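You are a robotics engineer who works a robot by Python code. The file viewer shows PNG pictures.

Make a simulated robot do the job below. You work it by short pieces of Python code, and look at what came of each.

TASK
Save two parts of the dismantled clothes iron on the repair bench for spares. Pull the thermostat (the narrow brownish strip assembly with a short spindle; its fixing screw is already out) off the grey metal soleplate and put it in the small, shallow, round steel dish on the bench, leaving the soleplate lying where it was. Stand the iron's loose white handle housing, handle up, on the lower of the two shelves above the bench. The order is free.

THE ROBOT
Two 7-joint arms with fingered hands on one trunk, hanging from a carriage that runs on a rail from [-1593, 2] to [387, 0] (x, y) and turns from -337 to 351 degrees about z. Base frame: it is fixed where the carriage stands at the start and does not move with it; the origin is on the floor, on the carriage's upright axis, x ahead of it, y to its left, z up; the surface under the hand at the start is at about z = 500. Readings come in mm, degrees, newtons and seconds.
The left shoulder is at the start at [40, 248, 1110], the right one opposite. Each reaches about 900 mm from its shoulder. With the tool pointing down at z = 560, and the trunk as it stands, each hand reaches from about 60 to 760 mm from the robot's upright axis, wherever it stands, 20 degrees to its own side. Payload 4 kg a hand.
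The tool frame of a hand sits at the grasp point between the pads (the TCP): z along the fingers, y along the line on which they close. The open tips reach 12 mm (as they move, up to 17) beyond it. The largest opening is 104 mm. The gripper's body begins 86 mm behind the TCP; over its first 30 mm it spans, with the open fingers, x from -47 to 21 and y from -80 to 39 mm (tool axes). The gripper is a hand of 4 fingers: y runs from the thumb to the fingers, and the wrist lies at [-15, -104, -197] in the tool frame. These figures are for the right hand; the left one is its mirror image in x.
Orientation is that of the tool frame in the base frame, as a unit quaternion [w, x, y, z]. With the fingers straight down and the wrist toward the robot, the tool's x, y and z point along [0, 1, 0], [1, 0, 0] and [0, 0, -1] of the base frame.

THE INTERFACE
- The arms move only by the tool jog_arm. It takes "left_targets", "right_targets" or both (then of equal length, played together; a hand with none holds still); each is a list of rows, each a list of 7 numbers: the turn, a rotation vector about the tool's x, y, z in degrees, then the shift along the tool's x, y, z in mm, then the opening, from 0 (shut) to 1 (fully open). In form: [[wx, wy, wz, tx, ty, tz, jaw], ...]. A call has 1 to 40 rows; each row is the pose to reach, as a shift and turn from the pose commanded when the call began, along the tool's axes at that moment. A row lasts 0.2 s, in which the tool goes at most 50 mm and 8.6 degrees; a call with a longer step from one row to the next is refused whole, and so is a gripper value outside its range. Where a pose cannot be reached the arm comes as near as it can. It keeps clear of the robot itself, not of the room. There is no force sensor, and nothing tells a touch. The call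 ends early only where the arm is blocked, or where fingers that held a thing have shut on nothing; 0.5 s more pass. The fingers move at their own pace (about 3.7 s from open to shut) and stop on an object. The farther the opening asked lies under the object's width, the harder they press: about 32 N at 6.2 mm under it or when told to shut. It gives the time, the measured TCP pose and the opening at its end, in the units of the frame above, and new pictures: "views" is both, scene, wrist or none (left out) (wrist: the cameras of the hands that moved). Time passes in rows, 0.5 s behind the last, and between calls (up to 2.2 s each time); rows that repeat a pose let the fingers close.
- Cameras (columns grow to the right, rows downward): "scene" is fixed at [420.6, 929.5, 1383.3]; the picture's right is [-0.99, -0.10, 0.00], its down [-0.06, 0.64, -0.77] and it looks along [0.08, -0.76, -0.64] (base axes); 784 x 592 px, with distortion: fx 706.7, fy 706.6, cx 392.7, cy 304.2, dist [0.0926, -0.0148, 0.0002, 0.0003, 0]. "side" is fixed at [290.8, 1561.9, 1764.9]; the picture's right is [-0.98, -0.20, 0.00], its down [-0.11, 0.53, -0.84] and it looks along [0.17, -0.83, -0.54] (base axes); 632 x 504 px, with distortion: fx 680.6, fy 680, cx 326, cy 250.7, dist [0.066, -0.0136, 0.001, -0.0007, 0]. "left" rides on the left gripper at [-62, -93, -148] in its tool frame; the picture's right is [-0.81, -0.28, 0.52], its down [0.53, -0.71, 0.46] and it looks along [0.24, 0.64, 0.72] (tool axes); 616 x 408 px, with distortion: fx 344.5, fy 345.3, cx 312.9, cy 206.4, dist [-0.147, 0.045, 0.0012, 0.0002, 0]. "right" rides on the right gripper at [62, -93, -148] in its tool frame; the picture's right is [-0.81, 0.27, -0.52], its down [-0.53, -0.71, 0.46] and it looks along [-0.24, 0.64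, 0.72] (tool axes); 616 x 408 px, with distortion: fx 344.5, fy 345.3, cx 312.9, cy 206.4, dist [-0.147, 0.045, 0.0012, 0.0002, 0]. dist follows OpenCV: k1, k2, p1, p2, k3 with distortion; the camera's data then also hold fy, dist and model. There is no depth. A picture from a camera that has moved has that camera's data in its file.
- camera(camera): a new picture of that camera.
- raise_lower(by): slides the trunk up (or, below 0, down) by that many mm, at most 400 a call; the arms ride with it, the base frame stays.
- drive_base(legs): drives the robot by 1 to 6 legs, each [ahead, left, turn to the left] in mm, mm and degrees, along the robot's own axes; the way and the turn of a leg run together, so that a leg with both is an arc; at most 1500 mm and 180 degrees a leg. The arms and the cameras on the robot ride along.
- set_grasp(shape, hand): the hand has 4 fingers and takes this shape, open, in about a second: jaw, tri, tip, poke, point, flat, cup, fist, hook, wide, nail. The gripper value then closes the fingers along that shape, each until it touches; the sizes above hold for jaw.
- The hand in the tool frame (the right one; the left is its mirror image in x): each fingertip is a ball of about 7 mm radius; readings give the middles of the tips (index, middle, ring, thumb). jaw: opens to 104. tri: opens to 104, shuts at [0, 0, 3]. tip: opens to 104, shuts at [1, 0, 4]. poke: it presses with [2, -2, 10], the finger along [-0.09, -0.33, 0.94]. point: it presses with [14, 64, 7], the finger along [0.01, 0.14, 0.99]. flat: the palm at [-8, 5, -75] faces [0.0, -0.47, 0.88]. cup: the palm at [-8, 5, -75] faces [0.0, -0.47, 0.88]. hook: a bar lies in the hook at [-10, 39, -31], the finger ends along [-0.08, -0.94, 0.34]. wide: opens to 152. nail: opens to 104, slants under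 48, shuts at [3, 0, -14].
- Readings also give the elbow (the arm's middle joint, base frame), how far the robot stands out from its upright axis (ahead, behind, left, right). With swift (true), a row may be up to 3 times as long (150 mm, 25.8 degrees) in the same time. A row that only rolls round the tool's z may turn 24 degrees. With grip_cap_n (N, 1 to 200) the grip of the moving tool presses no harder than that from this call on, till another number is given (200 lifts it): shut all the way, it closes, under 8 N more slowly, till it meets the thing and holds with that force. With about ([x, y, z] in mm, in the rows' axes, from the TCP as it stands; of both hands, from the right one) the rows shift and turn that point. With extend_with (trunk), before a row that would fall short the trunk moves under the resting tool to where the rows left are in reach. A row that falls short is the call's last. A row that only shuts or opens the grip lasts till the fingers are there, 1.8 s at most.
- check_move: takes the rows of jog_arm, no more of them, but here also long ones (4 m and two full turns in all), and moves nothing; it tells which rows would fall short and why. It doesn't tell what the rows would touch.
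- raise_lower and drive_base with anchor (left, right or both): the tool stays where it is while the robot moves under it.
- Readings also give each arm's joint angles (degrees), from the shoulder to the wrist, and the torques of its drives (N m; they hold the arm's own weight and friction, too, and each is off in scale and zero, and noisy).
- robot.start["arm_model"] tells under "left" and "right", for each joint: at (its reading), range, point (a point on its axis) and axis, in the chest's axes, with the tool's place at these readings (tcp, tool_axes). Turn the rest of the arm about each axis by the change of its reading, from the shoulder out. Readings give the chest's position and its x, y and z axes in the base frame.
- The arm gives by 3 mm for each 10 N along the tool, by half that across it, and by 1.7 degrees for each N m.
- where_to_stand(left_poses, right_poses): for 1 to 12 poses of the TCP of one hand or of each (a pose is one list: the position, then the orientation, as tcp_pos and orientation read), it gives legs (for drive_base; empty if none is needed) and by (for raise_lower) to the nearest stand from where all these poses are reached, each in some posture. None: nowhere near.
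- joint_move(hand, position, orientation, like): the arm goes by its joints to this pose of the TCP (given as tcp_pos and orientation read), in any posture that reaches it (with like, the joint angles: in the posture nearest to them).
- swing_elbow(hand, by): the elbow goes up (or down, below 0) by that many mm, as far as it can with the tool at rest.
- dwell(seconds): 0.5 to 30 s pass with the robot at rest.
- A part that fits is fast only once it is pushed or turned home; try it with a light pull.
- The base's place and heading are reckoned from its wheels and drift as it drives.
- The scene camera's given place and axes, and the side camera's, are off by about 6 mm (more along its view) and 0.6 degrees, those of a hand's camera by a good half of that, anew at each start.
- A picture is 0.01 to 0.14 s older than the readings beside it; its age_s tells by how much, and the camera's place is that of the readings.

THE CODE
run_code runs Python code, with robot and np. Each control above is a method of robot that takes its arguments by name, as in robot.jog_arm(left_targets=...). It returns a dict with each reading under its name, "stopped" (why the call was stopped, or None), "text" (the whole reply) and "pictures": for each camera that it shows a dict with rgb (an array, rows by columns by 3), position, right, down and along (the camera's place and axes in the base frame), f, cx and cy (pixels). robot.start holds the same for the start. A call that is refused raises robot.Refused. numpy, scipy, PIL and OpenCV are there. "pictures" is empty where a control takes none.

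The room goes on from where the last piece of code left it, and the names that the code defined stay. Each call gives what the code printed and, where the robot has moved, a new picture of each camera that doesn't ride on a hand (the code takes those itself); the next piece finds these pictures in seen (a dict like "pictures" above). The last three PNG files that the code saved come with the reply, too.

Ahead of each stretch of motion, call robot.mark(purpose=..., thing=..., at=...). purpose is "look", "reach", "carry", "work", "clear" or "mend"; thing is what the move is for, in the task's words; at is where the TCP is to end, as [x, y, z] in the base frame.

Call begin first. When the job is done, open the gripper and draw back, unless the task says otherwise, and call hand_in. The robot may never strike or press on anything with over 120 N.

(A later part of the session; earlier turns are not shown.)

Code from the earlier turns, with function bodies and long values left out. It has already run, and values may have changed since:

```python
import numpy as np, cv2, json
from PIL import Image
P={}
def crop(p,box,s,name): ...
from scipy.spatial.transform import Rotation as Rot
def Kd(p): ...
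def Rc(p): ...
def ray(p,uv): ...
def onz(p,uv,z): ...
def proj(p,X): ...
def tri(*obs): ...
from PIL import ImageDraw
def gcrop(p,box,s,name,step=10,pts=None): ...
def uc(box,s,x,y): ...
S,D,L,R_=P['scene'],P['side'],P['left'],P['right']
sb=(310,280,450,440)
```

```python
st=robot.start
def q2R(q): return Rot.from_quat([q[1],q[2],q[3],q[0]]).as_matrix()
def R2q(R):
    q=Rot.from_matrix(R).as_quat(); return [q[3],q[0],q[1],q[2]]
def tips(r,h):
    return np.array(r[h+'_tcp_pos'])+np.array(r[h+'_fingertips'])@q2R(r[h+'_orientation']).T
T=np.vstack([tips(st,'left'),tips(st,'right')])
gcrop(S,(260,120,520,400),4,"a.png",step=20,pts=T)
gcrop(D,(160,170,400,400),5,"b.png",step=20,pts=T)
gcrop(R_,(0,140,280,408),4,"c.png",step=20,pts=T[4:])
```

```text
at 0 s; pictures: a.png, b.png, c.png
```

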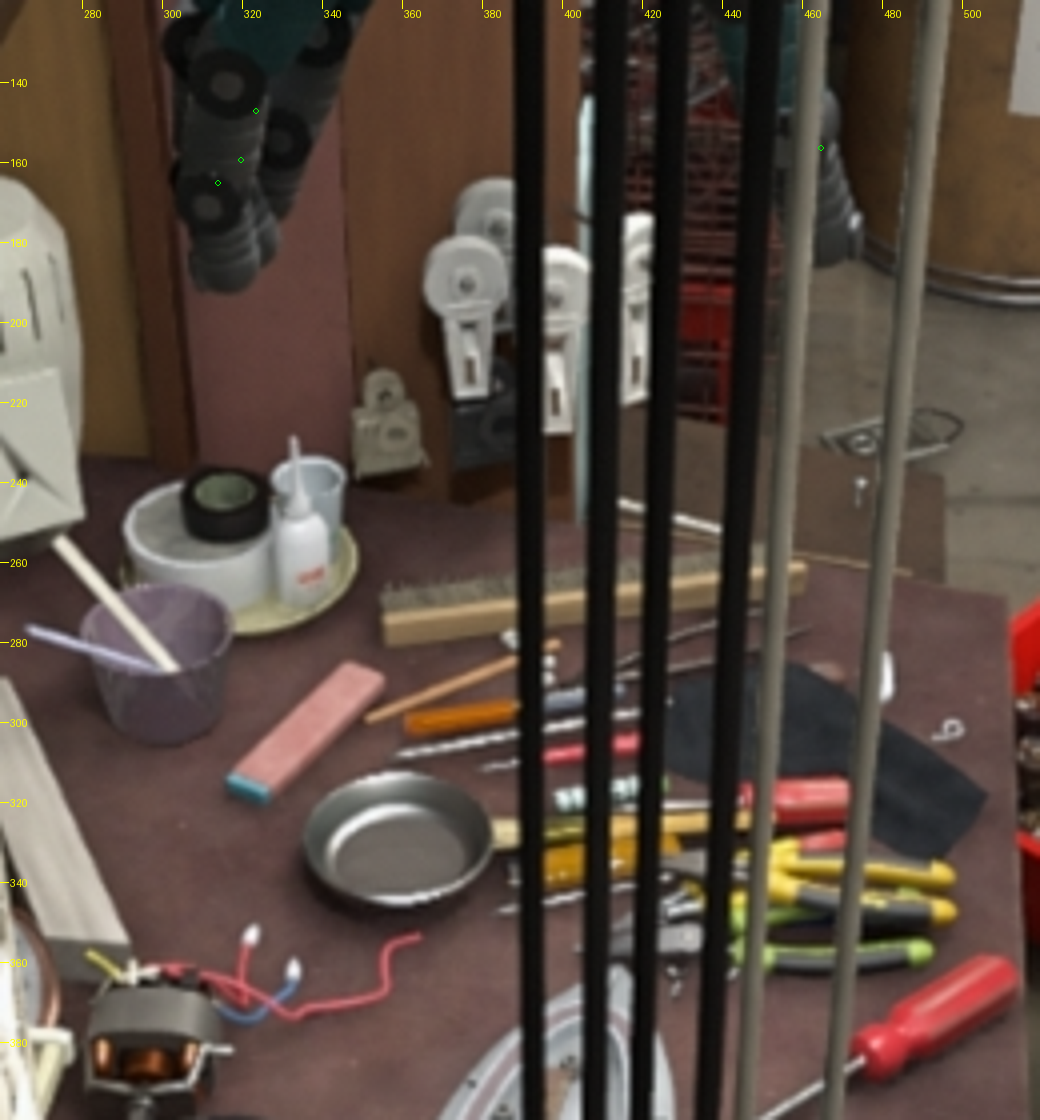

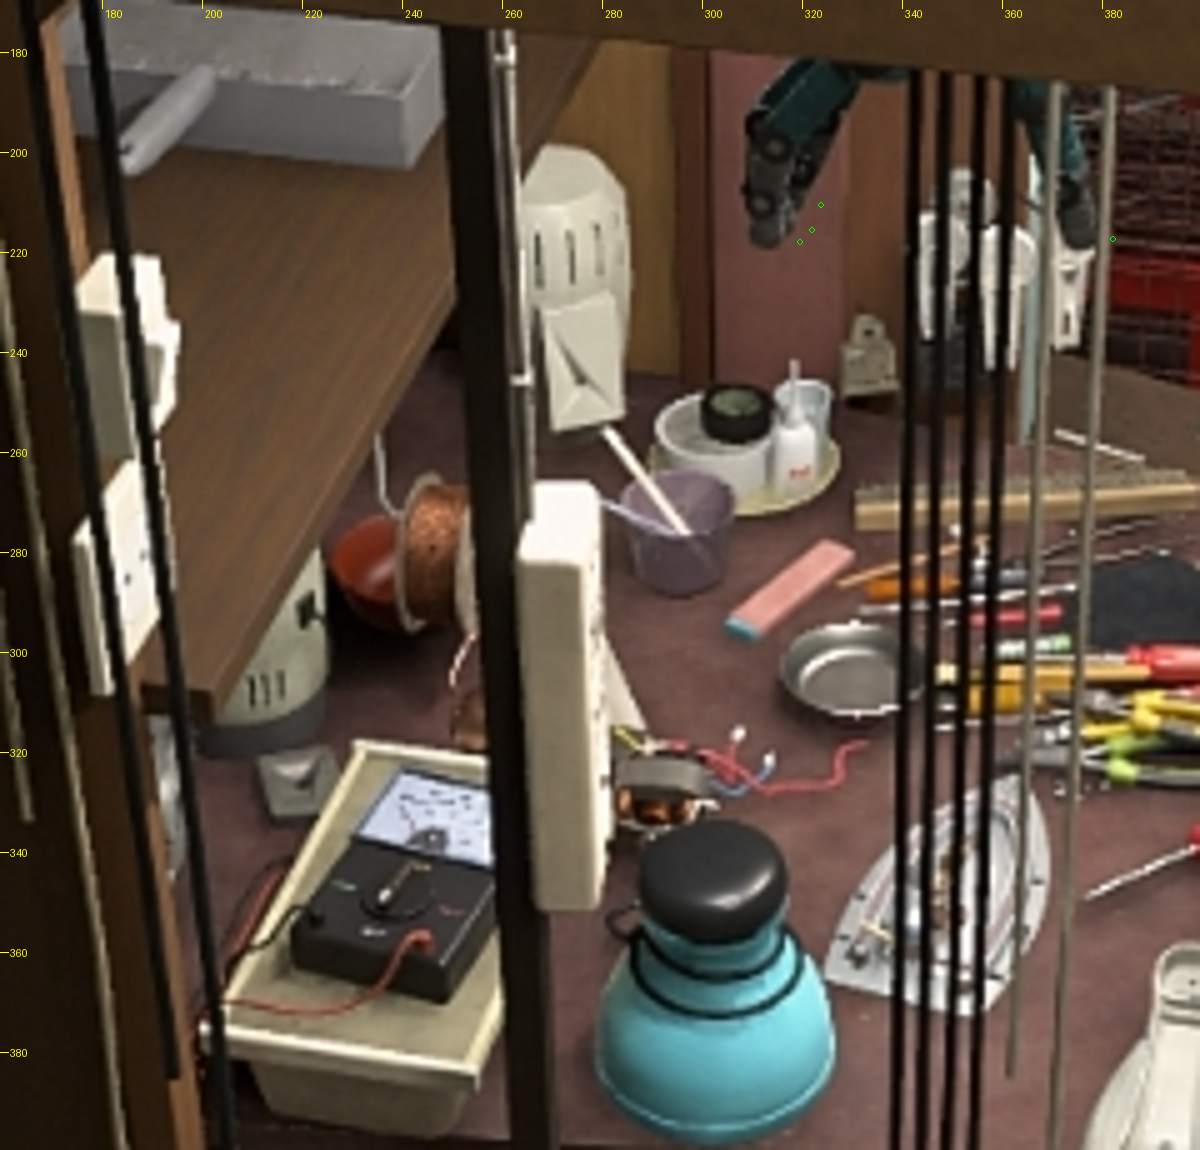

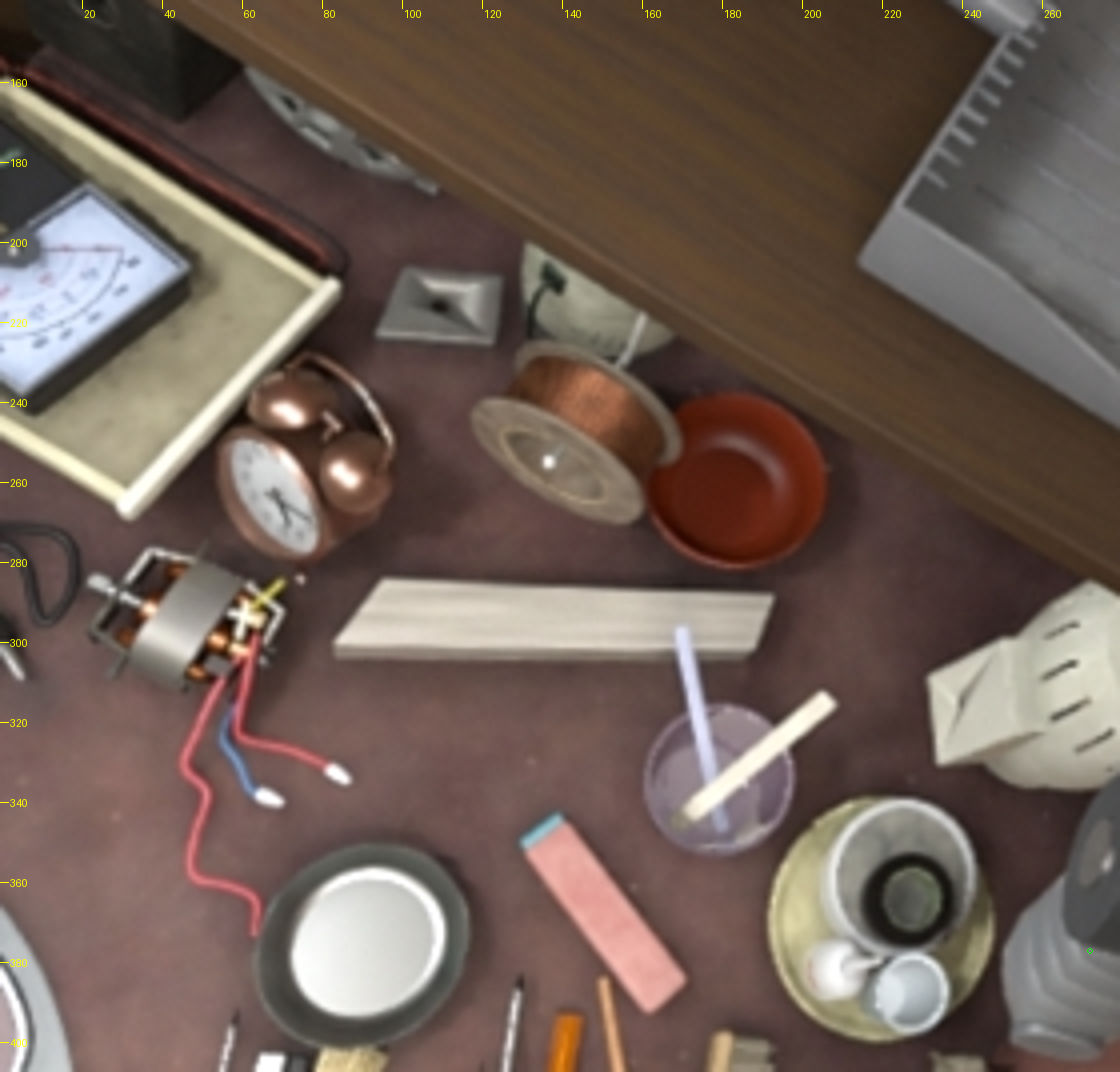

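```python
gcrop(S,(0,180,300,530),3.5,"a.png",step=20,pts=T)
gcrop(D,(130,0,430,150),4,"b.png",step=20,pts=T)
gcrop(L,(200,40,616,408),3,"c.png",step=20,pts=T[:4])
```

```text
at 0 s; pictures: a.png, b.png, c.png
```

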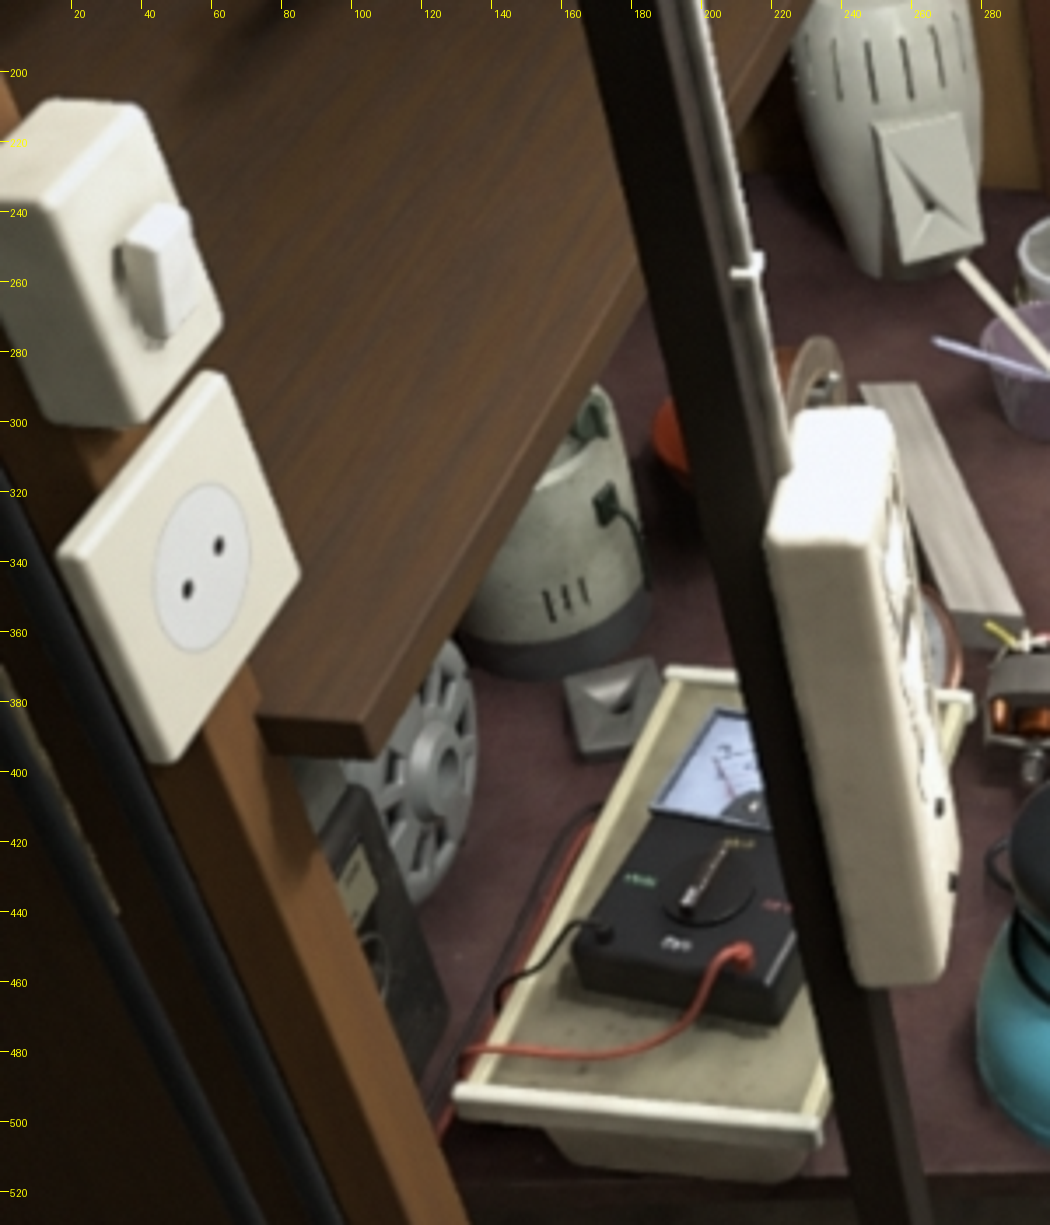

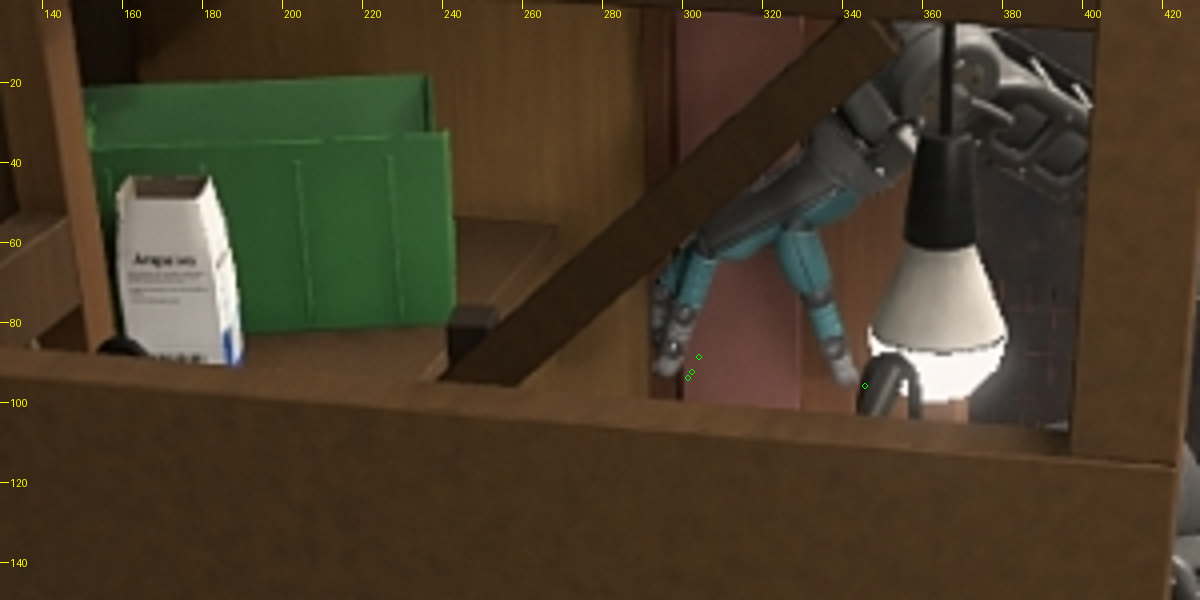

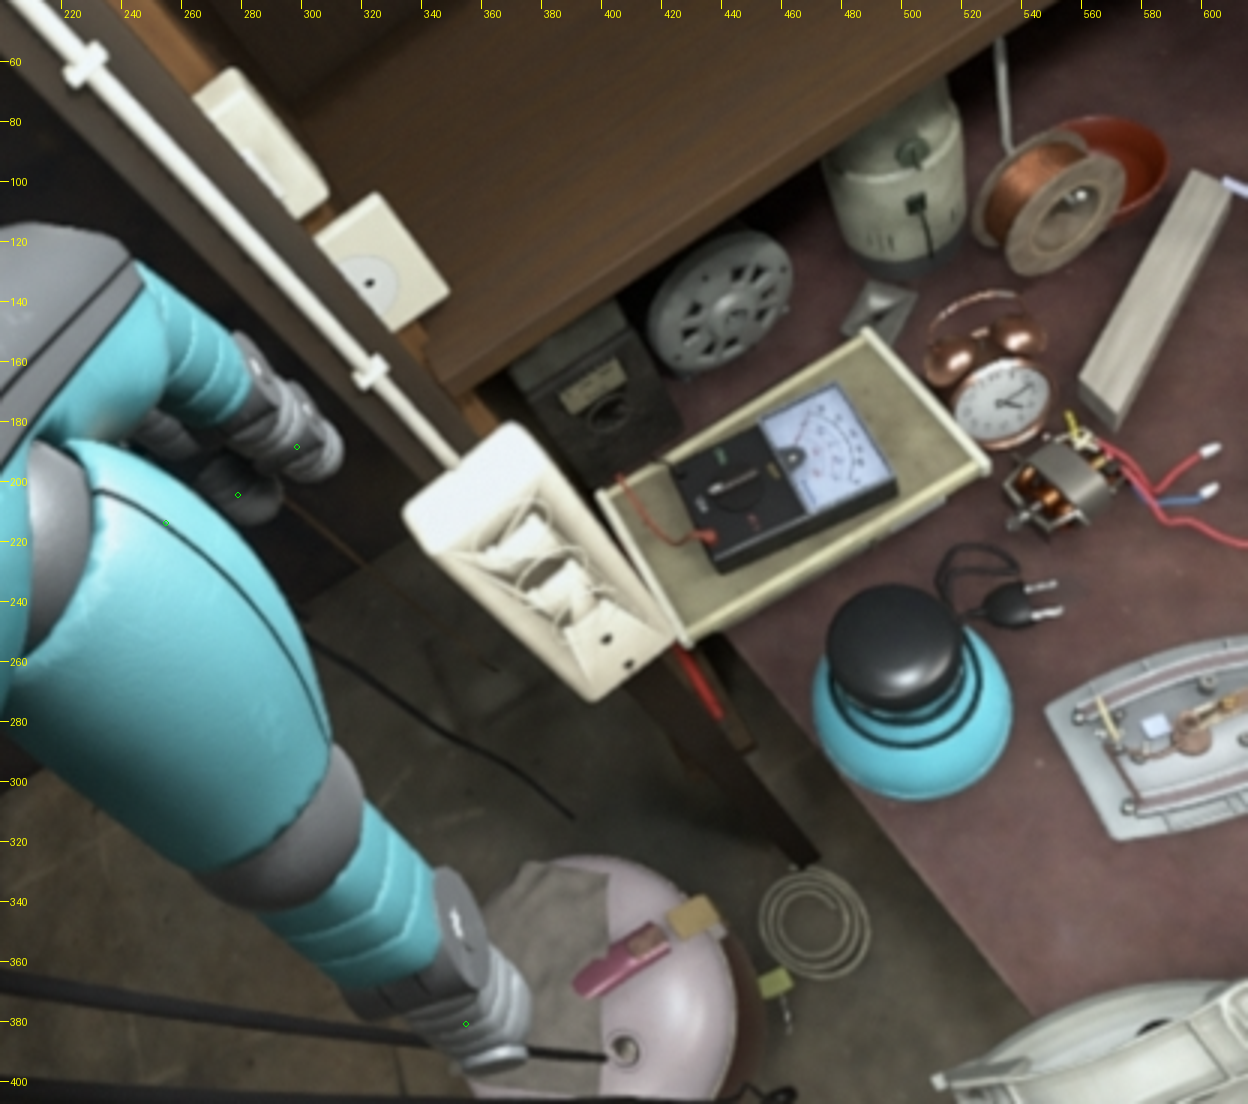

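```python
from scipy.optimize import least_squares
S1=lambda x,y:uc((260,120),4,x,y); D1=lambda x,y:uc((160,170),5,x,y); R1=lambda x,y:uc((0,140),4,x,y)
S2=lambda x,y:uc((0,180),3.5,x,y); D2=lambda x,y:uc((130,0),4,x,y); L2=lambda x,y:uc((200,40),3,x,y)
D0=lambda x,y:uc(sb,7,x,y); R3=lambda x,y:uc((180,0),3,x,y); S3=lambda x,y:uc((0,0),2,x,y)
OBS={
'speck':dict(S=(370.8,455),L=(545.8,293.7),D=D0(161,654)),
'solec':dict(S=(355.5,441),L=(547.5,276),D=D0(105,600)),
'term1':dict(S=(367.7,431),L=(559.2,278.6)),
'term2':dict(S=(403.5,439.3),L=(575.6,308.8)),
'wblock':dict(S=(386.5,417.3),L=(584.7,281.5)),
'post':dict(S=(385.2,396.5),L=(602.3,266.3)),
'hfootL':dict(S=(451.5,549),L=(512.3,400),D=D0(456,987)),
'hribL':dict(S=(473.5,454.3),L=(595,379.8),D=D0(575,650)),
'hribR':dict(S=(493.5,455.5),L=(609.5,399),D=D0(655,656)),
'hrearL':dict(S=(465.5,515),L=(534.5,400),D=D0(520,856)),
'hrearR':dict(S=(499,518),D=D0(645,869)),
'hhole':dict(S=(482.7,438.6),D=D0(620,605)),
'hfootR':dict(S=(508,555),D=D0(668,1022)),
'tcorner':dict(S=(521.3,511.8),D=D0(752,888)),
'cap1':dict(S=S1(251,935),D=D1(738,734),R=R1(338,774),L=L2(1210,451)),
'cap2':dict(S=S1(293,970),D=D1(769,760),R=R1(268,797),L=L2(1209,490)),
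'wireend':dict(S=S1(421,936),D=D1(868,743),R=R1(256,936)),
'stick':dict(S=S1(27,629),R=R1(681,628),L=L2(1224,181)),
'stick2':dict(S=S1(58,539),R=R1(829,697),D=D1(607,430)),
'pinkblue':dict(S=S1(248,786),R=R1(543,830),D=D1(741,627)),
'pinkc':dict(S=S1(385,677),R=R1(650,1012),D=D1(855,549)),
'tape':dict(S=S1(224,492),R=R1(913,899),D=D1(737,403)),
'nozzle':dict(S=S1(293,437),R=R1(882,961),D=D1(794,361)),
'yel':dict(S=S1(87,953),R=R1(283,582),L=L2(1069,412),D=D1(615,732)),
'trayc':dict(S=S2(668,670),R=R1(334,283),L=L2(866,331),D=D1(356,743)),
'trayc2':dict(S=S2(970,694),R=R1(124,515),L=L2(989,465)),
'trayc3':dict(S=S2(457,1092),L=L2(599,495),D=D1(203,1027)),
'trayc4':dict(S=S2(820,1127),L=L2(688,645),D=D1(478,1069)),
'meterc':dict(S=S2(718,709),R=R1(88,184),L=L2(836,383),D=D1(402,769)),
'redplug':dict(S=S2(742,952),L=L2(710,537),D=D1(422,938)),
'shelfc':dict(S=S2(362,722),L=L2(442,380),D=D1(213,692)),
'sock':dict(S=S2(219,546),L=L2(369,283)),
'sockc':dict(S=S2(301,574),L=L2(449,291)),
'clip1':dict(S=S2(749,268),L=L2(371,372),D=D1(522,379)),
'clip2':dict(S=S3(366,208),L=L2(86,64),D=D1(505,56)),
'mixhole':dict(S=S2(931,206),D=D1(581,380)),
'blk':dict(S=S2(606,502),L=L2(917,204),R=R1(552,277),D=D1(307,606)),
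'dpan':dict(D=D1(405,95),R=R3(105,615)),
'dpan2':dict(S=S3(80,270),R=R3(301,321)),
'dpan3':dict(S=S3(458,234),R=R3(415,807)),
'dph':dict(S=S3(160,340),R=R3(62,300),D=D1(129,152)),
'dish':dict(S=S1(398,838),R=R1(362,945),D=D1(853,668)),
'gbox':dict(D=D2(455,324),R=R3(618,232)),
'Lring':dict(S=S1(222,262),D=D1(766,232)),
'Lthumb':dict(S=S1(832,238),D=D1(1079,231)),
'Rindex':dict(D=D2(667,366)),
'Rthumb':dict(D=D2(846,375)),
}
KNOWN={'Lring':(T[2],1.5),'Lthumb':(T[3],1.5),'Rindex':(T[4],1.5),'Rthumb':(T[7],1.5)}
CAM0=dict(S=P['scene'],D=P['side'],L=P['left'],R=P['right'])
GRP=dict(S='S',D='D',L='L',R='R')
def adj(p,c):
    q=dict(p); R0=Rc(p); Rn=R0@Rot.from_rotvec(np.radians(c[:3])).as_matrix()
    q['position']=np.array(p['position'])+R0@c[3:6]; q['right'],q['down'],q['along']=Rn.T
    return q
def bundle(verbose=True):
    names=list(OBS); G=['S','D','L','R']
    X0=[KNOWN[n][0] if n in KNOWN else tri(*[(CAM0[c],uv) for c,uv in OBS[n].items()])[0] for n in names]
    sig={'S':[.6]*3+[5,5,8],'D':[.6]*3+[5,5,8],'L':[.3]*3+[2,2,3],'R':[.3]*3+[2,2,3]}
    def f(x):
        r=[];cs={g:x[6*i:6*i+6] for i,g in enumerate(G)}
        X=x[24:].reshape(-1,3)
        for g in G: r+=list(cs[g]/sig[g])
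        for c in CAM0:
            q=adj(CAM0[c],cs[GRP[c]]); idx=[i for i,n in enumerate(names) if c in OBS[n]]
            if idx: r+=list(((proj(q,X[idx])-np.array([OBS[names[i]][c] for i in idx]))/0.7).ravel())
        for i,n in enumerate(names):
            if n in KNOWN: r+=list((X[i]-KNOWN[n][0])/KNOWN[n][1])
        return np.array(r)
    s=least_squares(f,np.r_[np.zeros(24),np.ravel(X0)],loss='soft_l1',f_scale=2,x_scale='jac')
    cs={g:s.x[6*i:6*i+6] for i,g in enumerate(G)}; X=dict(zip(names,s.x[24:].reshape(-1,3)))
    C={c:adj(CAM0[c],cs[GRP[c]]) for c in CAM0}
    for g in G: print(g,cs[g])
    if verbose:
        for n in names: print(n,X[n],{c:round(float(np.linalg.norm(proj(C[c],X[n])[0]-uv)),1) for c,uv in OBS[n].items()})
    return cs,X,C
cs,X,C=bundle()
```

```text
S [ 0.76 -0.37 -0.16  1.93 -7.56 -4.01]
D [-0.23  0.31  0.    4.77 -1.54  7.51]
L [ 0.06  0.14  0.1  -1.01 -0.68 -3.56]
R [-0.09  0.24 -0.42  0.26 -0.    4.39]
speck [531.43 219.41 501.38] {'S': 0.1, 'L': 0.2, 'D': 0.1}
solec [558.45 196.77 504.2 ] {'S': 0.3, 'L': 0.1, 'D': 0.4}
term1 [540.36 185.45 517.81] {'S': 0.0, 'L': 0.0}
term2 [481.57 195.7  516.99] {'S': 0.2, 'L': 0.2}
wblock [514.   152.61 516.7 ] {'S': 0.1, 'L': 0.1}
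post [520.77 112.84 523.06] {'S': 0.1, 'L': 0.1}
hfootL [397.82 375.34 512.83] {'S': 0.8, 'L': 0.7, 'D': 0.3}
hribL [373.48 247.47 558.42] {'S': 0.2, 'L': 0.1, 'D': 0.4}
hribR [344.81 247.87 560.5 ] {'S': 0.0, 'L': 0.2, 'D': 0.5}
hrearL [382.27 342.74 546.17] {'S': 0.2, 'L': 0.2, 'D': 0.8}
hrearR [337.35 347.23 553.33] {'S': 0.2, 'D': 0.3}
hhole [359.51 202.54 542.37] {'S': 0.1, 'D': 0.2}
hfootR [322.59 375.21 512.07] {'S': 0.2, 'D': 0.4}
tcorner [300.49 298.91 503.68] {'S': 0.1, 'D': 0.1}
cap1 [649.62   0.9  504.7 ] {'S': 0.1, 'D': 0.1, 'R': 0.2, 'L': 0.3}
cap2 [626.65  21.45 504.96] {'S': 0.1, 'D': 0.1, 'R': 0.1, 'L': 0.1}
wireend [573.28  -9.95 501.7 ] {'S': 0.3, 'D': 0.1, 'R': 0.3}
stick [ 769.05 -102.93  592.73] {'S': 0.1, 'R': 0.4, 'L': 0.3}
stick2 [ 775.38 -185.68  585.62] {'S': 0.2, 'R': 0.2, 'D': 0.2}
pinkblue [669.57 -98.06 509.3 ] {'S': 0.2, 'R': 0.2, 'D': 0.1}
pinkc [ 615.76 -187.58  511.96] {'S': 0.4, 'R': 0.2, 'D': 0.5}
tape [ 711.89 -276.78  556.5 ] {'S': 0.1, 'R': 0.0, 'D': 0.2}
nozzle [ 669.99 -261.77  603.23] {'S': 0.1, 'R': 0.1, 'D': 0.1}
yel [705.66  67.97 551.28] {'S': 0.3, 'R': 0.0, 'L': 0.2, 'D': 0.5}
trayc [836.72 136.73 574.36] {'S': 0.2, 'R': 0.2, 'L': 0.5, 'D': 0.2}
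trayc2 [693.53 137.97 573.63] {'S': 0.5, 'R': 0.8, 'L': 0.6}
trayc3 [839.29 371.59 576.52] {'S': 0.2, 'L': 0.3, 'D': 0.3}
trayc4 [696.19 372.39 573.53] {'S': 0.3, 'L': 0.8, 'D': 0.9}
meterc [778.53 216.88 636.79] {'S': 1.2, 'R': 8.4, 'L': 11.8, 'D': 2.5}
redplug [738.59 320.33 608.56] {'S': 0.2, 'L': 0.1, 'D': 0.4}
shelfc [799.54 404.77 818.94] {'S': 0.2, 'L': 0.6, 'D': 0.5}
sock [823.75 404.7  891.22] {'S': 0.0, 'L': 0.1}
sockc [825.34 372.36 850.56] {'S': 0.2, 'L': 0.4}
clip1 [ 646.11  400.43 1003.21] {'S': 0.3, 'L': 0.2, 'D': 0.4}
clip2 [ 645.59  400.69 1152.98] {'S': 0.2, 'L': 0.2, 'D': 0.3}
mixhole [ 810.12 -253.36  575.71] {'S': 0.0, 'D': 0.1}
blk [892.69  48.97 597.55] {'S': 0.2, 'L': 0.3, 'R': 0.3, 'D': 0.2}
dpan [829.7  -78.66 867.52] {'D': 8.8, 'R': 1.0}
dpan2 [1098.43  -80.25  868.51] {'S': 0.1, 'R': 0.2}
dpan3 [ 857.06 -283.34  823.3 ] {'S': 0.1, 'R': 0.1}
dph [978.12  35.24 877.48] {'S': 0.7, 'R': 0.3, 'D': 1.6}
dish [588.75 -52.74 522.81] {'S': 0.1, 'R': 0.4, 'D': 0.6}
gbox [ 845.65 -137.63 1162.29] {'D': 0.5, 'R': 0.2}
Lring [ 534.82  434.44 1105.58] {'S': 0.4, 'D': 0.4}
Lthumb [ 413.75  406.62 1102.95] {'S': 0.6, 'D': 1.1}
Rindex [ 699.67 -126.75 1146.92] {'D': 0.3}
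Rthumb [ 582.26 -132.79 1147.71] {'D': 0.4}
at 0 s; pictures: none, as the robot has not moved
```

```python
del OBS['meterc'],OBS['dpan']
cs,X,C=bundle(False)
S,D,L,R_=C['S'],C['D'],C['L'],C['R']
def onax(p,uv,ax,val):
    o,v=ray(p,uv); return o+v*(val-o[ax])/v[ax]
zs=X['shelfc'][2]; print(X['shelfc'],X['speck'],X['gbox'])
print('shelf edge S',onz(S,S3(541,204),zs),onz(S,S2(640,265),zs),onz(S,S3(190,183),zs),onz(S,S3(0,345),zs))
print('shelf edge L',onz(L,L2(442,380),zs),onz(L,L2(1040,0),zs),onz(L,L2(290,115),zs),onz(L,L2(480,0),zs))
print('shelf edge R',onz(R_,R1(180,0),zs),onz(R_,R1(1120,570),zs))
zu=X['gbox'][2]
print('upper edge',onz(R_,R3(285,0),zu),onz(R_,R3(700,325),zu),onz(D,D2(555,226),zu),onz(D,D2(425,378),zu))
print('upper under',[onax(R_,R3(*a),0,onz(R_,R3(285,0),zu)[0]) for a in [(182,0),(640,350)]])
print('box top',tri((S,S2(868,540)),(L,L2(403,515)),(D,D1(586,560))),tri((S,S2(885,410)),(L,L2(515,423)),(D,D1(595,483))))
print('box holes',tri((S,S2(939,807)),(L,L2(606,638))),tri((S,S2(953,882)),(L,L2(628,664))))
print('box corner',tri((S,S2(868,540)),(L,L2(432,553)),(D,D1(586,560))),tri((S,S2(885,410)),(L,L2(548,458)),(D,D1(595,483))))
print('box bottom',tri((S,S2(940,980)),(L,L2(592,700)),(D,D1(598,906))))
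print('blue top',tri((S,(316,420)),(L,L2(893,640)),(D,D1(713,868))))
# cables: vertical lines
def vline(a,b):
    (o1,v1),(o2,v2)=ray(*a),ray(*b)
    t=np.linalg.solve(np.array([v1[:2],-v2[:2]]).T,(o2-o1)[:2]); return o1+t[0]*v1,o2+t[1]*v2
print('cable1',tri((S,(394,569)),(D,D0(203,893))))
print('cable grey',tri((S,(438,522)),(D,D0(364,738))))
print(vline((S,(392,60)),(D,(343,186))),vline((S,(499,62)),(D,(382,188))))
print('beam',vline((S,(686,60)),(D,(416,189))))
o,v=ray(D,D2(938,360)); print('lamp ray',[o+v*(y-o[1])/v[1] for y in (600,400,200,0,-200)])
print('sole',[onz(S,a,504) for a in [(355.5,441),(409,452.5),(415,361)]])
print('thermo spindle',onz(L,(608.8,273.5),535),onz(L,(595.7,280.3),530),onz(S,(399,387),520),onz(D,D0(268,462),535))
print(X['dish'],[onz(S,S1(*a),X['dish'][2]) for a in [(303,838),(494,838)]])
for n in X:
    if n[0]=='h': print(n,X[n])
```

```text
S [ 0.8  -0.3  -0.22  1.21 -7.01 -4.12]
D [-0.17  0.35 -0.11  3.72 -0.2   7.18]
L [ 0.    0.06  0.13 -0.32 -0.72 -4.1 ]
R [-0.05  0.09 -0.26 -0.36  0.39  2.7 ]
[798.8  405.07 818.95] [530.24 220.44 503.28] [ 845.86 -136.92 1162.03]
shelf edge S [ 799.09 -369.11  818.95] [796.62 152.5  818.95] [1148.96 -370.46  818.95] [1158.81  -39.19  818.95]
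shelf edge L [800.31 404.86 818.95] [789.1   19.52 818.95] [1147.41  410.49  818.95] [1115.77  237.72  818.95]
shelf edge R [796.75 175.83 818.95] [ 798.85 -226.93  818.95]
upper edge [ 831.49  -21.66 1162.03] [ 832.49 -171.88 1162.03] [ 837.29 -356.8  1162.03] [ 833.42  -32.75 1162.03]
upper under [array([ 831.49,    3.6 , 1143.77]), array([ 831.49, -164.45, 1143.47])]
box top (array([619.1, 428.6, 938.2]), [6.0, 12.5, 6.5]) (array([628.7, 372.6, 938.5]), [5.5, 11.1, 5.6])
box holes (array([619.2, 396.8, 789.1]), [0.1, 0.1]) (array([618.3, 397.2, 753.1]), [0.1, 0.1])
box corner (array([615.9, 425.2, 930.8]), [0.7, 0.5, 0.8]) (array([626.5, 367.1, 929.9]), [0.5, 0.4, 0.5])
box bottom (array([616.9, 425.1, 739. ]), [1.1, 0.6, 1.0])
blue top (array([601.2, 266.7, 631.4]), [2.5, 2.0, 1.0])
cable1 (array([463.1, 511.3, 681.2]), [0.2, 0.2])
cable grey (array([419.3, 475.9, 721.1]), [0.6, 0.6])
(array([ 466.66,  491.32, 1229.15]), array([ 466.66,  491.32, 1205.7 ])) (array([ 399.85,  466.09, 1220.89]), array([ 399.85,  466.09, 1195.96]))
beam (array([ 331.88,  625.91, 1282.4 ]), array([ 331.88,  625.91, 1282.63]))
lamp ray [array([ 420.45,  600.  , 1422.48]), array([ 448.1 ,  400.  , 1351.55]), array([ 475.76,  200.  , 1280.62]), array([ 503.41,    0.  , 1209.69]), array([ 531.07, -200.  , 1138.76])]
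sole [array([557.95, 195.69, 504.  ]), array([470.69, 209.62, 504.  ]), array([478.14,   1.75, 504.  ])]
thermo spindle [502.55 117.39 535.  ] [503.97 140.68 530.  ] [499.01  85.   520.  ] [503.19 139.97 535.  ]
[587.03 -49.22 526.57] [array([630.92, -44.43, 526.57]), array([542.75, -53.77, 526.57])]
hfootL [396.92 375.83 514.34]
hribL [372.73 248.2  560.07]
hribR [344.12 248.59 562.17]
hrearL [381.45 343.23 547.59]
hrearR [336.51 347.56 554.6 ]
hhole [358.63 203.47 544.3 ]
hfootR [321.69 375.42 513.3 ]
at 0 s; pictures: none, as the robot has not moved
```

```python
from scipy.spatial.transform import Slerp
from scipy.interpolate import CubicSpline
RD=np.array([[0,1,0],[1,0,0],[0,0,-1.]])
def Rz(a): return Rot.from_euler('z',a,degrees=True).as_matrix()
def Rx(a): return Rot.from_euler('x',a,degrees=True).as_matrix()
def Ry(a): return Rot.from_euler('y',a,degrees=True).as_matrix()
CMD={'left':[np.array([473.1,406.5,1105.]),RD.copy(),1.0],'right':[np.array([641.2,-132.8,1149.4]),RD.copy(),1.0]}
def bez(ctrl,t):
    c=[np.array(x,float)[None]*np.ones((len(t),1)) for x in ctrl]
    while len(c)>1: c=[a*(1-t[:,None])+b*t[:,None] for a,b in zip(c,c[1:])]
    return c[0]
def ease(n):
    if n<4: return np.arange(1,n+1)/n
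    w=np.minimum(1,np.minimum(np.arange(n)+.6,n-np.arange(n)-.4)/max(1.5,n*.25)); return np.cumsum(w)/w.sum()
def path(h,ctrl,R1=None,jaw=None,n=10,start=None):
    p0,R0,j0=start or CMD[h]; R1=R0 if R1 is None else R1; jaw=j0 if jaw is None else jaw
    tt=np.linspace(0,1,400); B=bez([p0]+list(ctrl),tt); s=np.r_[0,np.cumsum(np.linalg.norm(np.diff(B,axis=0),axis=1))]+tt*1e-6
    e=np.clip(ease(n),0,1); pts=np.array([np.interp(e*s[-1],s,B[:,k]) for k in range(3)]).T
    Rs=Slerp([0,1],Rot.from_matrix([R0,R1]))(e).as_matrix()
    return [(pts[i],Rs[i],j0+(jaw-j0)*e[i]) for i in range(n)]
def rows(h,ps):
    p0,R0,_=CMD[h]
    return [[*map(float,np.degrees(Rot.from_matrix(R0.T@R).as_rotvec())),*map(float,R0.T@(p-p0)),float(np.clip(j,0,1))] for p,R,j in ps]
def show(r,hs=('left','right')):
    print('stopped',r['stopped'],'clock',r['clock'],'base',r['robot x, y, heading'],'chest',r['chest position'])
    for h in hs:
        print(h,r[h+'_tcp_pos'],r[h+'_orientation'],'open',r[h+'_opening'],'cmd',CMD[h][0],'elbow',r[h+'_elbow'])
        print('   q',r[h+'_joint angles'],'tau',r[h+'_joint torques']); print('   tips',r[h+'_fingertips'])
def go(left=None,right=None,views='wrist',**kw):
    global last
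    a={}
    if left: a['left_targets']=rows('left',left)
    if right: a['right_targets']=rows('right',right)
    r=robot.jog_arm(views=views,**a,**kw)
    for h,ps in (('left',left),('right',right)):
        if ps: CMD[h]=[np.array(ps[-1][0],float),ps[-1][1].copy(),ps[-1][2]]
    last=r; show(r,[h for h,ps in (('left',left),('right',right)) if ps])
    if r['stopped']: print(r['text'])
    return r
def chk(left=None,right=None):
    a={}
    if left: a['left_targets']=rows('left',left)
    if right: a['right_targets']=rows('right',right)
    r=robot.check_move(**a); print(r['text']); return r
pl=path('left',[(465,370,850),(490,150,750),(495,125,620)],Rz(-10)@RD,n=18)
pr=path('right',[(640,-150,800),(560,-140,720),(430,-70,640)],Rz(45)@RD,n=18)
r=chk(pl,pr); print({k:v for k,v in r.items() if k!='text'})
print(robot.where_to_stand(left_poses=[[880,200,865]+R2q(RD),[359,275,548]+R2q(RD)])['text'])
print('wall edge',onz(S,S1(580,522),502),onz(S,S1(190,462),502),onz(S,S1(1008,598),502),onz(S,S1(945,478),502))
print(vline((S,S1(585,100)),(D,D1(1032,160))))
```

```text
every row is in reach
left fingertips at the last pose, as now bent (base frame): [[551.0, 109.0, 617.0], [555.0, 126.0, 616.0], [559.0, 142.0, 620.0], [437.0, 136.0, 618.0]]
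right fingertips at the last pose, as now bent (base frame): [[466.0, -25.0, 637.0], [479.0, -36.0, 636.0], [491.0, -48.0, 640.0], [388.0, -112.0, 638.0]]
{'stopped': None, 'every row is in reach': '', 'left fingertips at the last pose, as now bent (base frame)': [[551.0, 109.0, 617.0], [555.0, 126.0, 616.0], [559.0, 142.0, 620.0], [437.0, 136.0, 618.0]], 'right fingertips at the last pose, as now bent (base frame)': [[466.0, -25.0, 637.0], [479.0, -36.0, 636.0], [491.0, -48.0, 640.0], [388.0, -112.0, 638.0]], 'pictures': {}}
legs: [[226.0, -0.2, 0.0]]
by: 0.0
wall edge [ 530.03 -348.82  502.  ] [ 754.76 -384.25  502.  ] [ 298.28 -302.25  502.  ] [ 330.73 -412.89  502.  ]
(array([ 525.97, -299.52,  778.01]), array([ 525.97, -299.52,  746.41]))
at 0 s; pictures: scene, side
```

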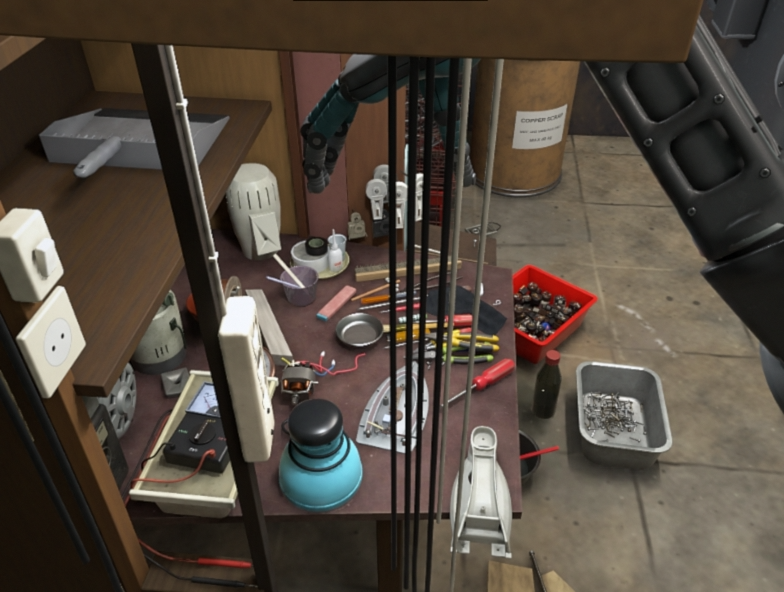

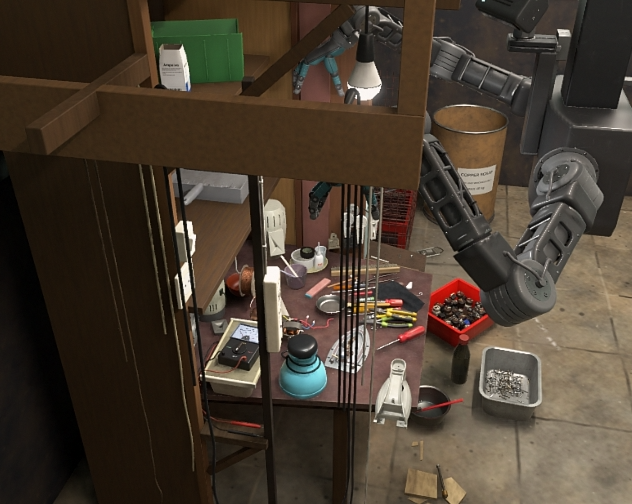

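```python
pl=path('left',[(462,345,930),(482,200,790),(492,150,665)],Rz(-10)@RD,jaw=0.7,n=17)
pr=path('right',[(640,-150,820),(540,-135,740),(435,-60,650)],Rz(45)@RD,n=17)
robot.mark(purpose="reach",thing="thermostat and soleplate",at=[492,150,665])
r=go(pl,pr)
A1=r['pictures']; 
gcrop(A1['left'],(0,0,616,408),2,"a.png",step=50); gcrop(A1['right'],(0,0,616,408),2,"b.png",step=50)
```

```text
stopped None clock 3.8 base [-0.3, -0.6, 0.1] chest [-0.5, 1.2, 1110.1]
left [492.2, 150.8, 663.8] [-0.002, 0.766, 0.643, 0.0] open 72.3 cmd [492. 150. 665.] elbow [140.9, 428.2, 857.2]
   q [17.2, 37.8, -44.8, 110.5, 14.9, -65.8, 42.0] tau [13.24, 4.97, 3.61, 4.43, -0.4, 0.64, 0.05]
   tips [[-6.2, 42.8, 4.0], [10.7, 43.5, 4.7], [26.3, 43.9, 0.2], [-0.1, -44.2, 2.7]]
right [432.4, -60.7, 651.5] [0.002, 0.382, 0.924, -0.001] open 103.6 cmd [435. -60. 650.] elbow [230.6, -452.4, 948.9]
   q [49.6, 44.8, -87.8, 111.3, -148.8, 44.5, -143.5] tau [8.1, 3.13, 5.37, 4.62, -0.41, -0.43, -0.24]
   tips [[6.0, 58.3, 2.9], [-10.7, 59.5, 4.4], [-28.7, 59.0, 0.3], [-0.1, -58.8, 1.9]]
at 4 s; pictures: scene, side, a.png, b.png
```

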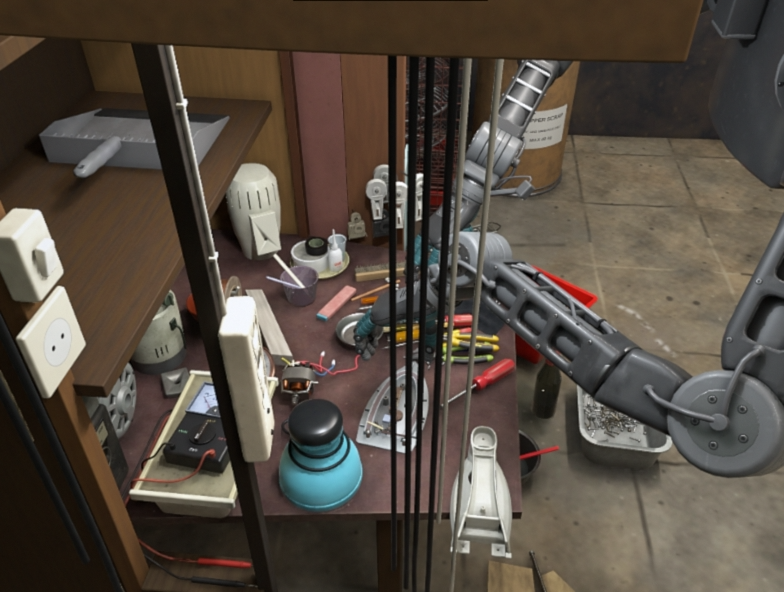

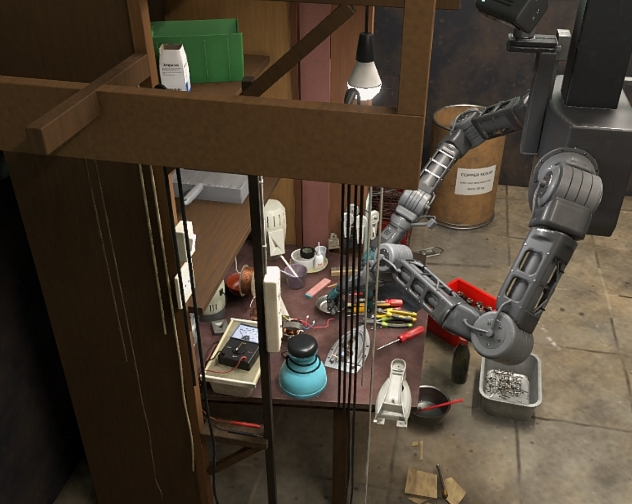

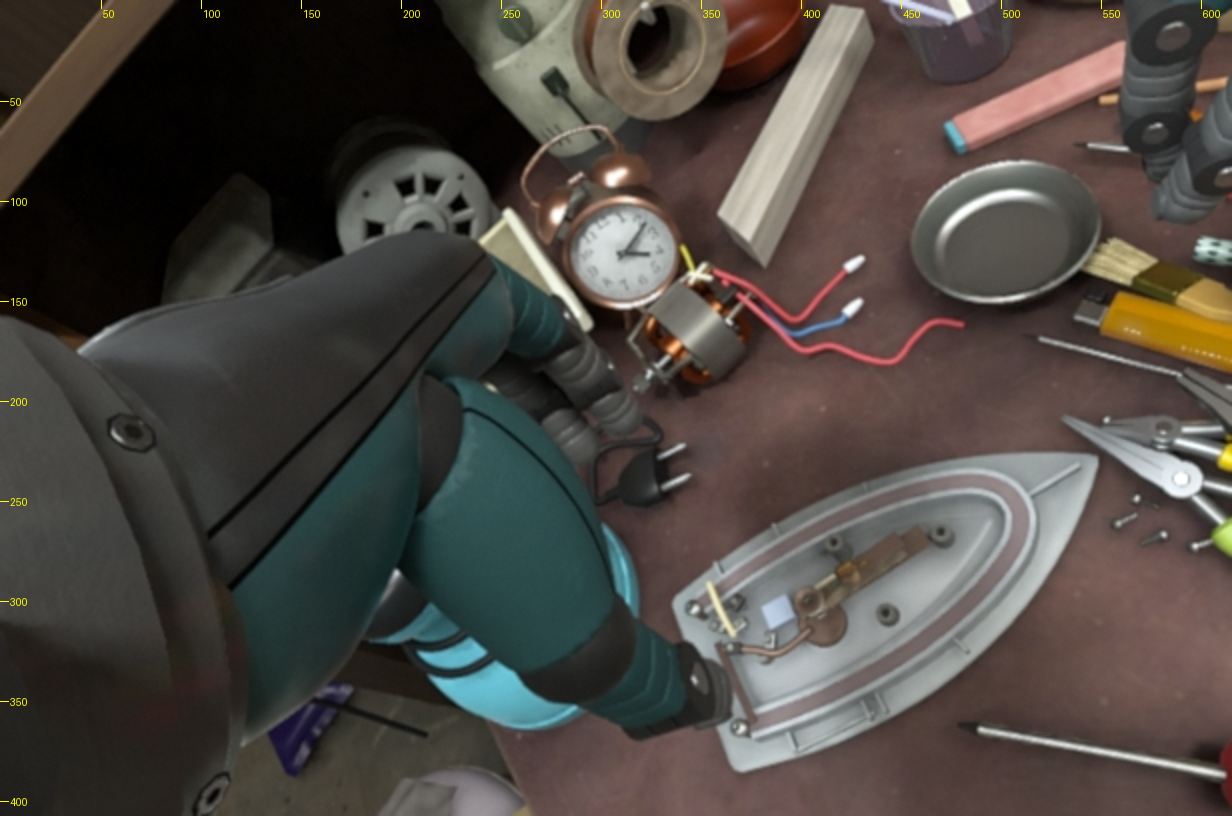

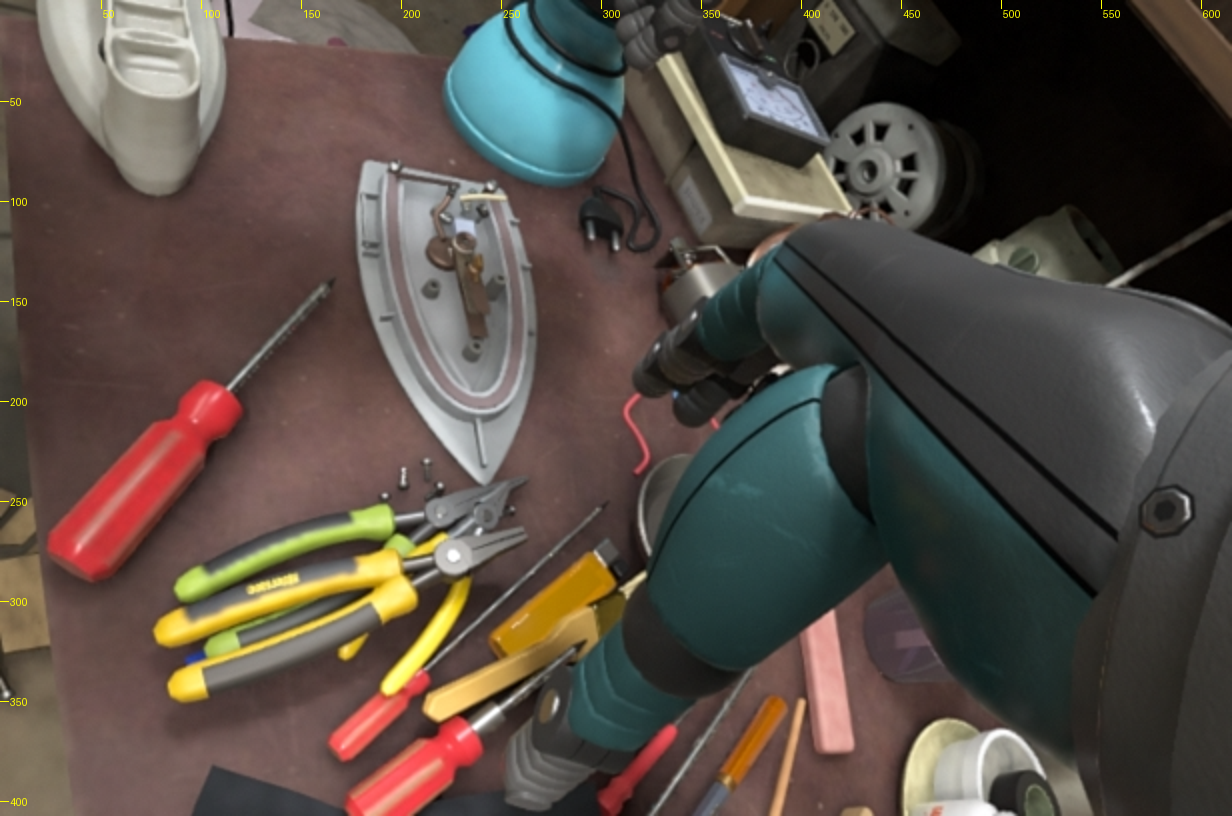

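```python
def avgpic(c,n=4):
    ps=[robot.camera(camera=c)['pictures'][c] for i in range(n)]
    p=dict(ps[0]); p['rgb']=np.mean([q['rgb'] for q in ps],0).round().astype(np.uint8); return p
A1={'left':avgpic('left'),'right':avgpic('right')}
for c in A1: print({k:v for k,v in A1[c].items() if k in('position','along')})
gcrop(A1['left'],(330,215,560,395),5.5,"a.png"); gcrop(A1['right'],(170,70,280,250),7,"b.png")
gcrop(A1['left'],(370,250,490,340),11,"c.png")
```

```text
{'position': array([390.5, 105.8, 810.9]), 'along': array([ 0.68,  0.13, -0.73])}
{'position': array([323.1, -82.6, 798.1]), 'along': array([ 0.63,  0.28, -0.72])}
at 4 s; pictures: a.png, b.png, c.png
```

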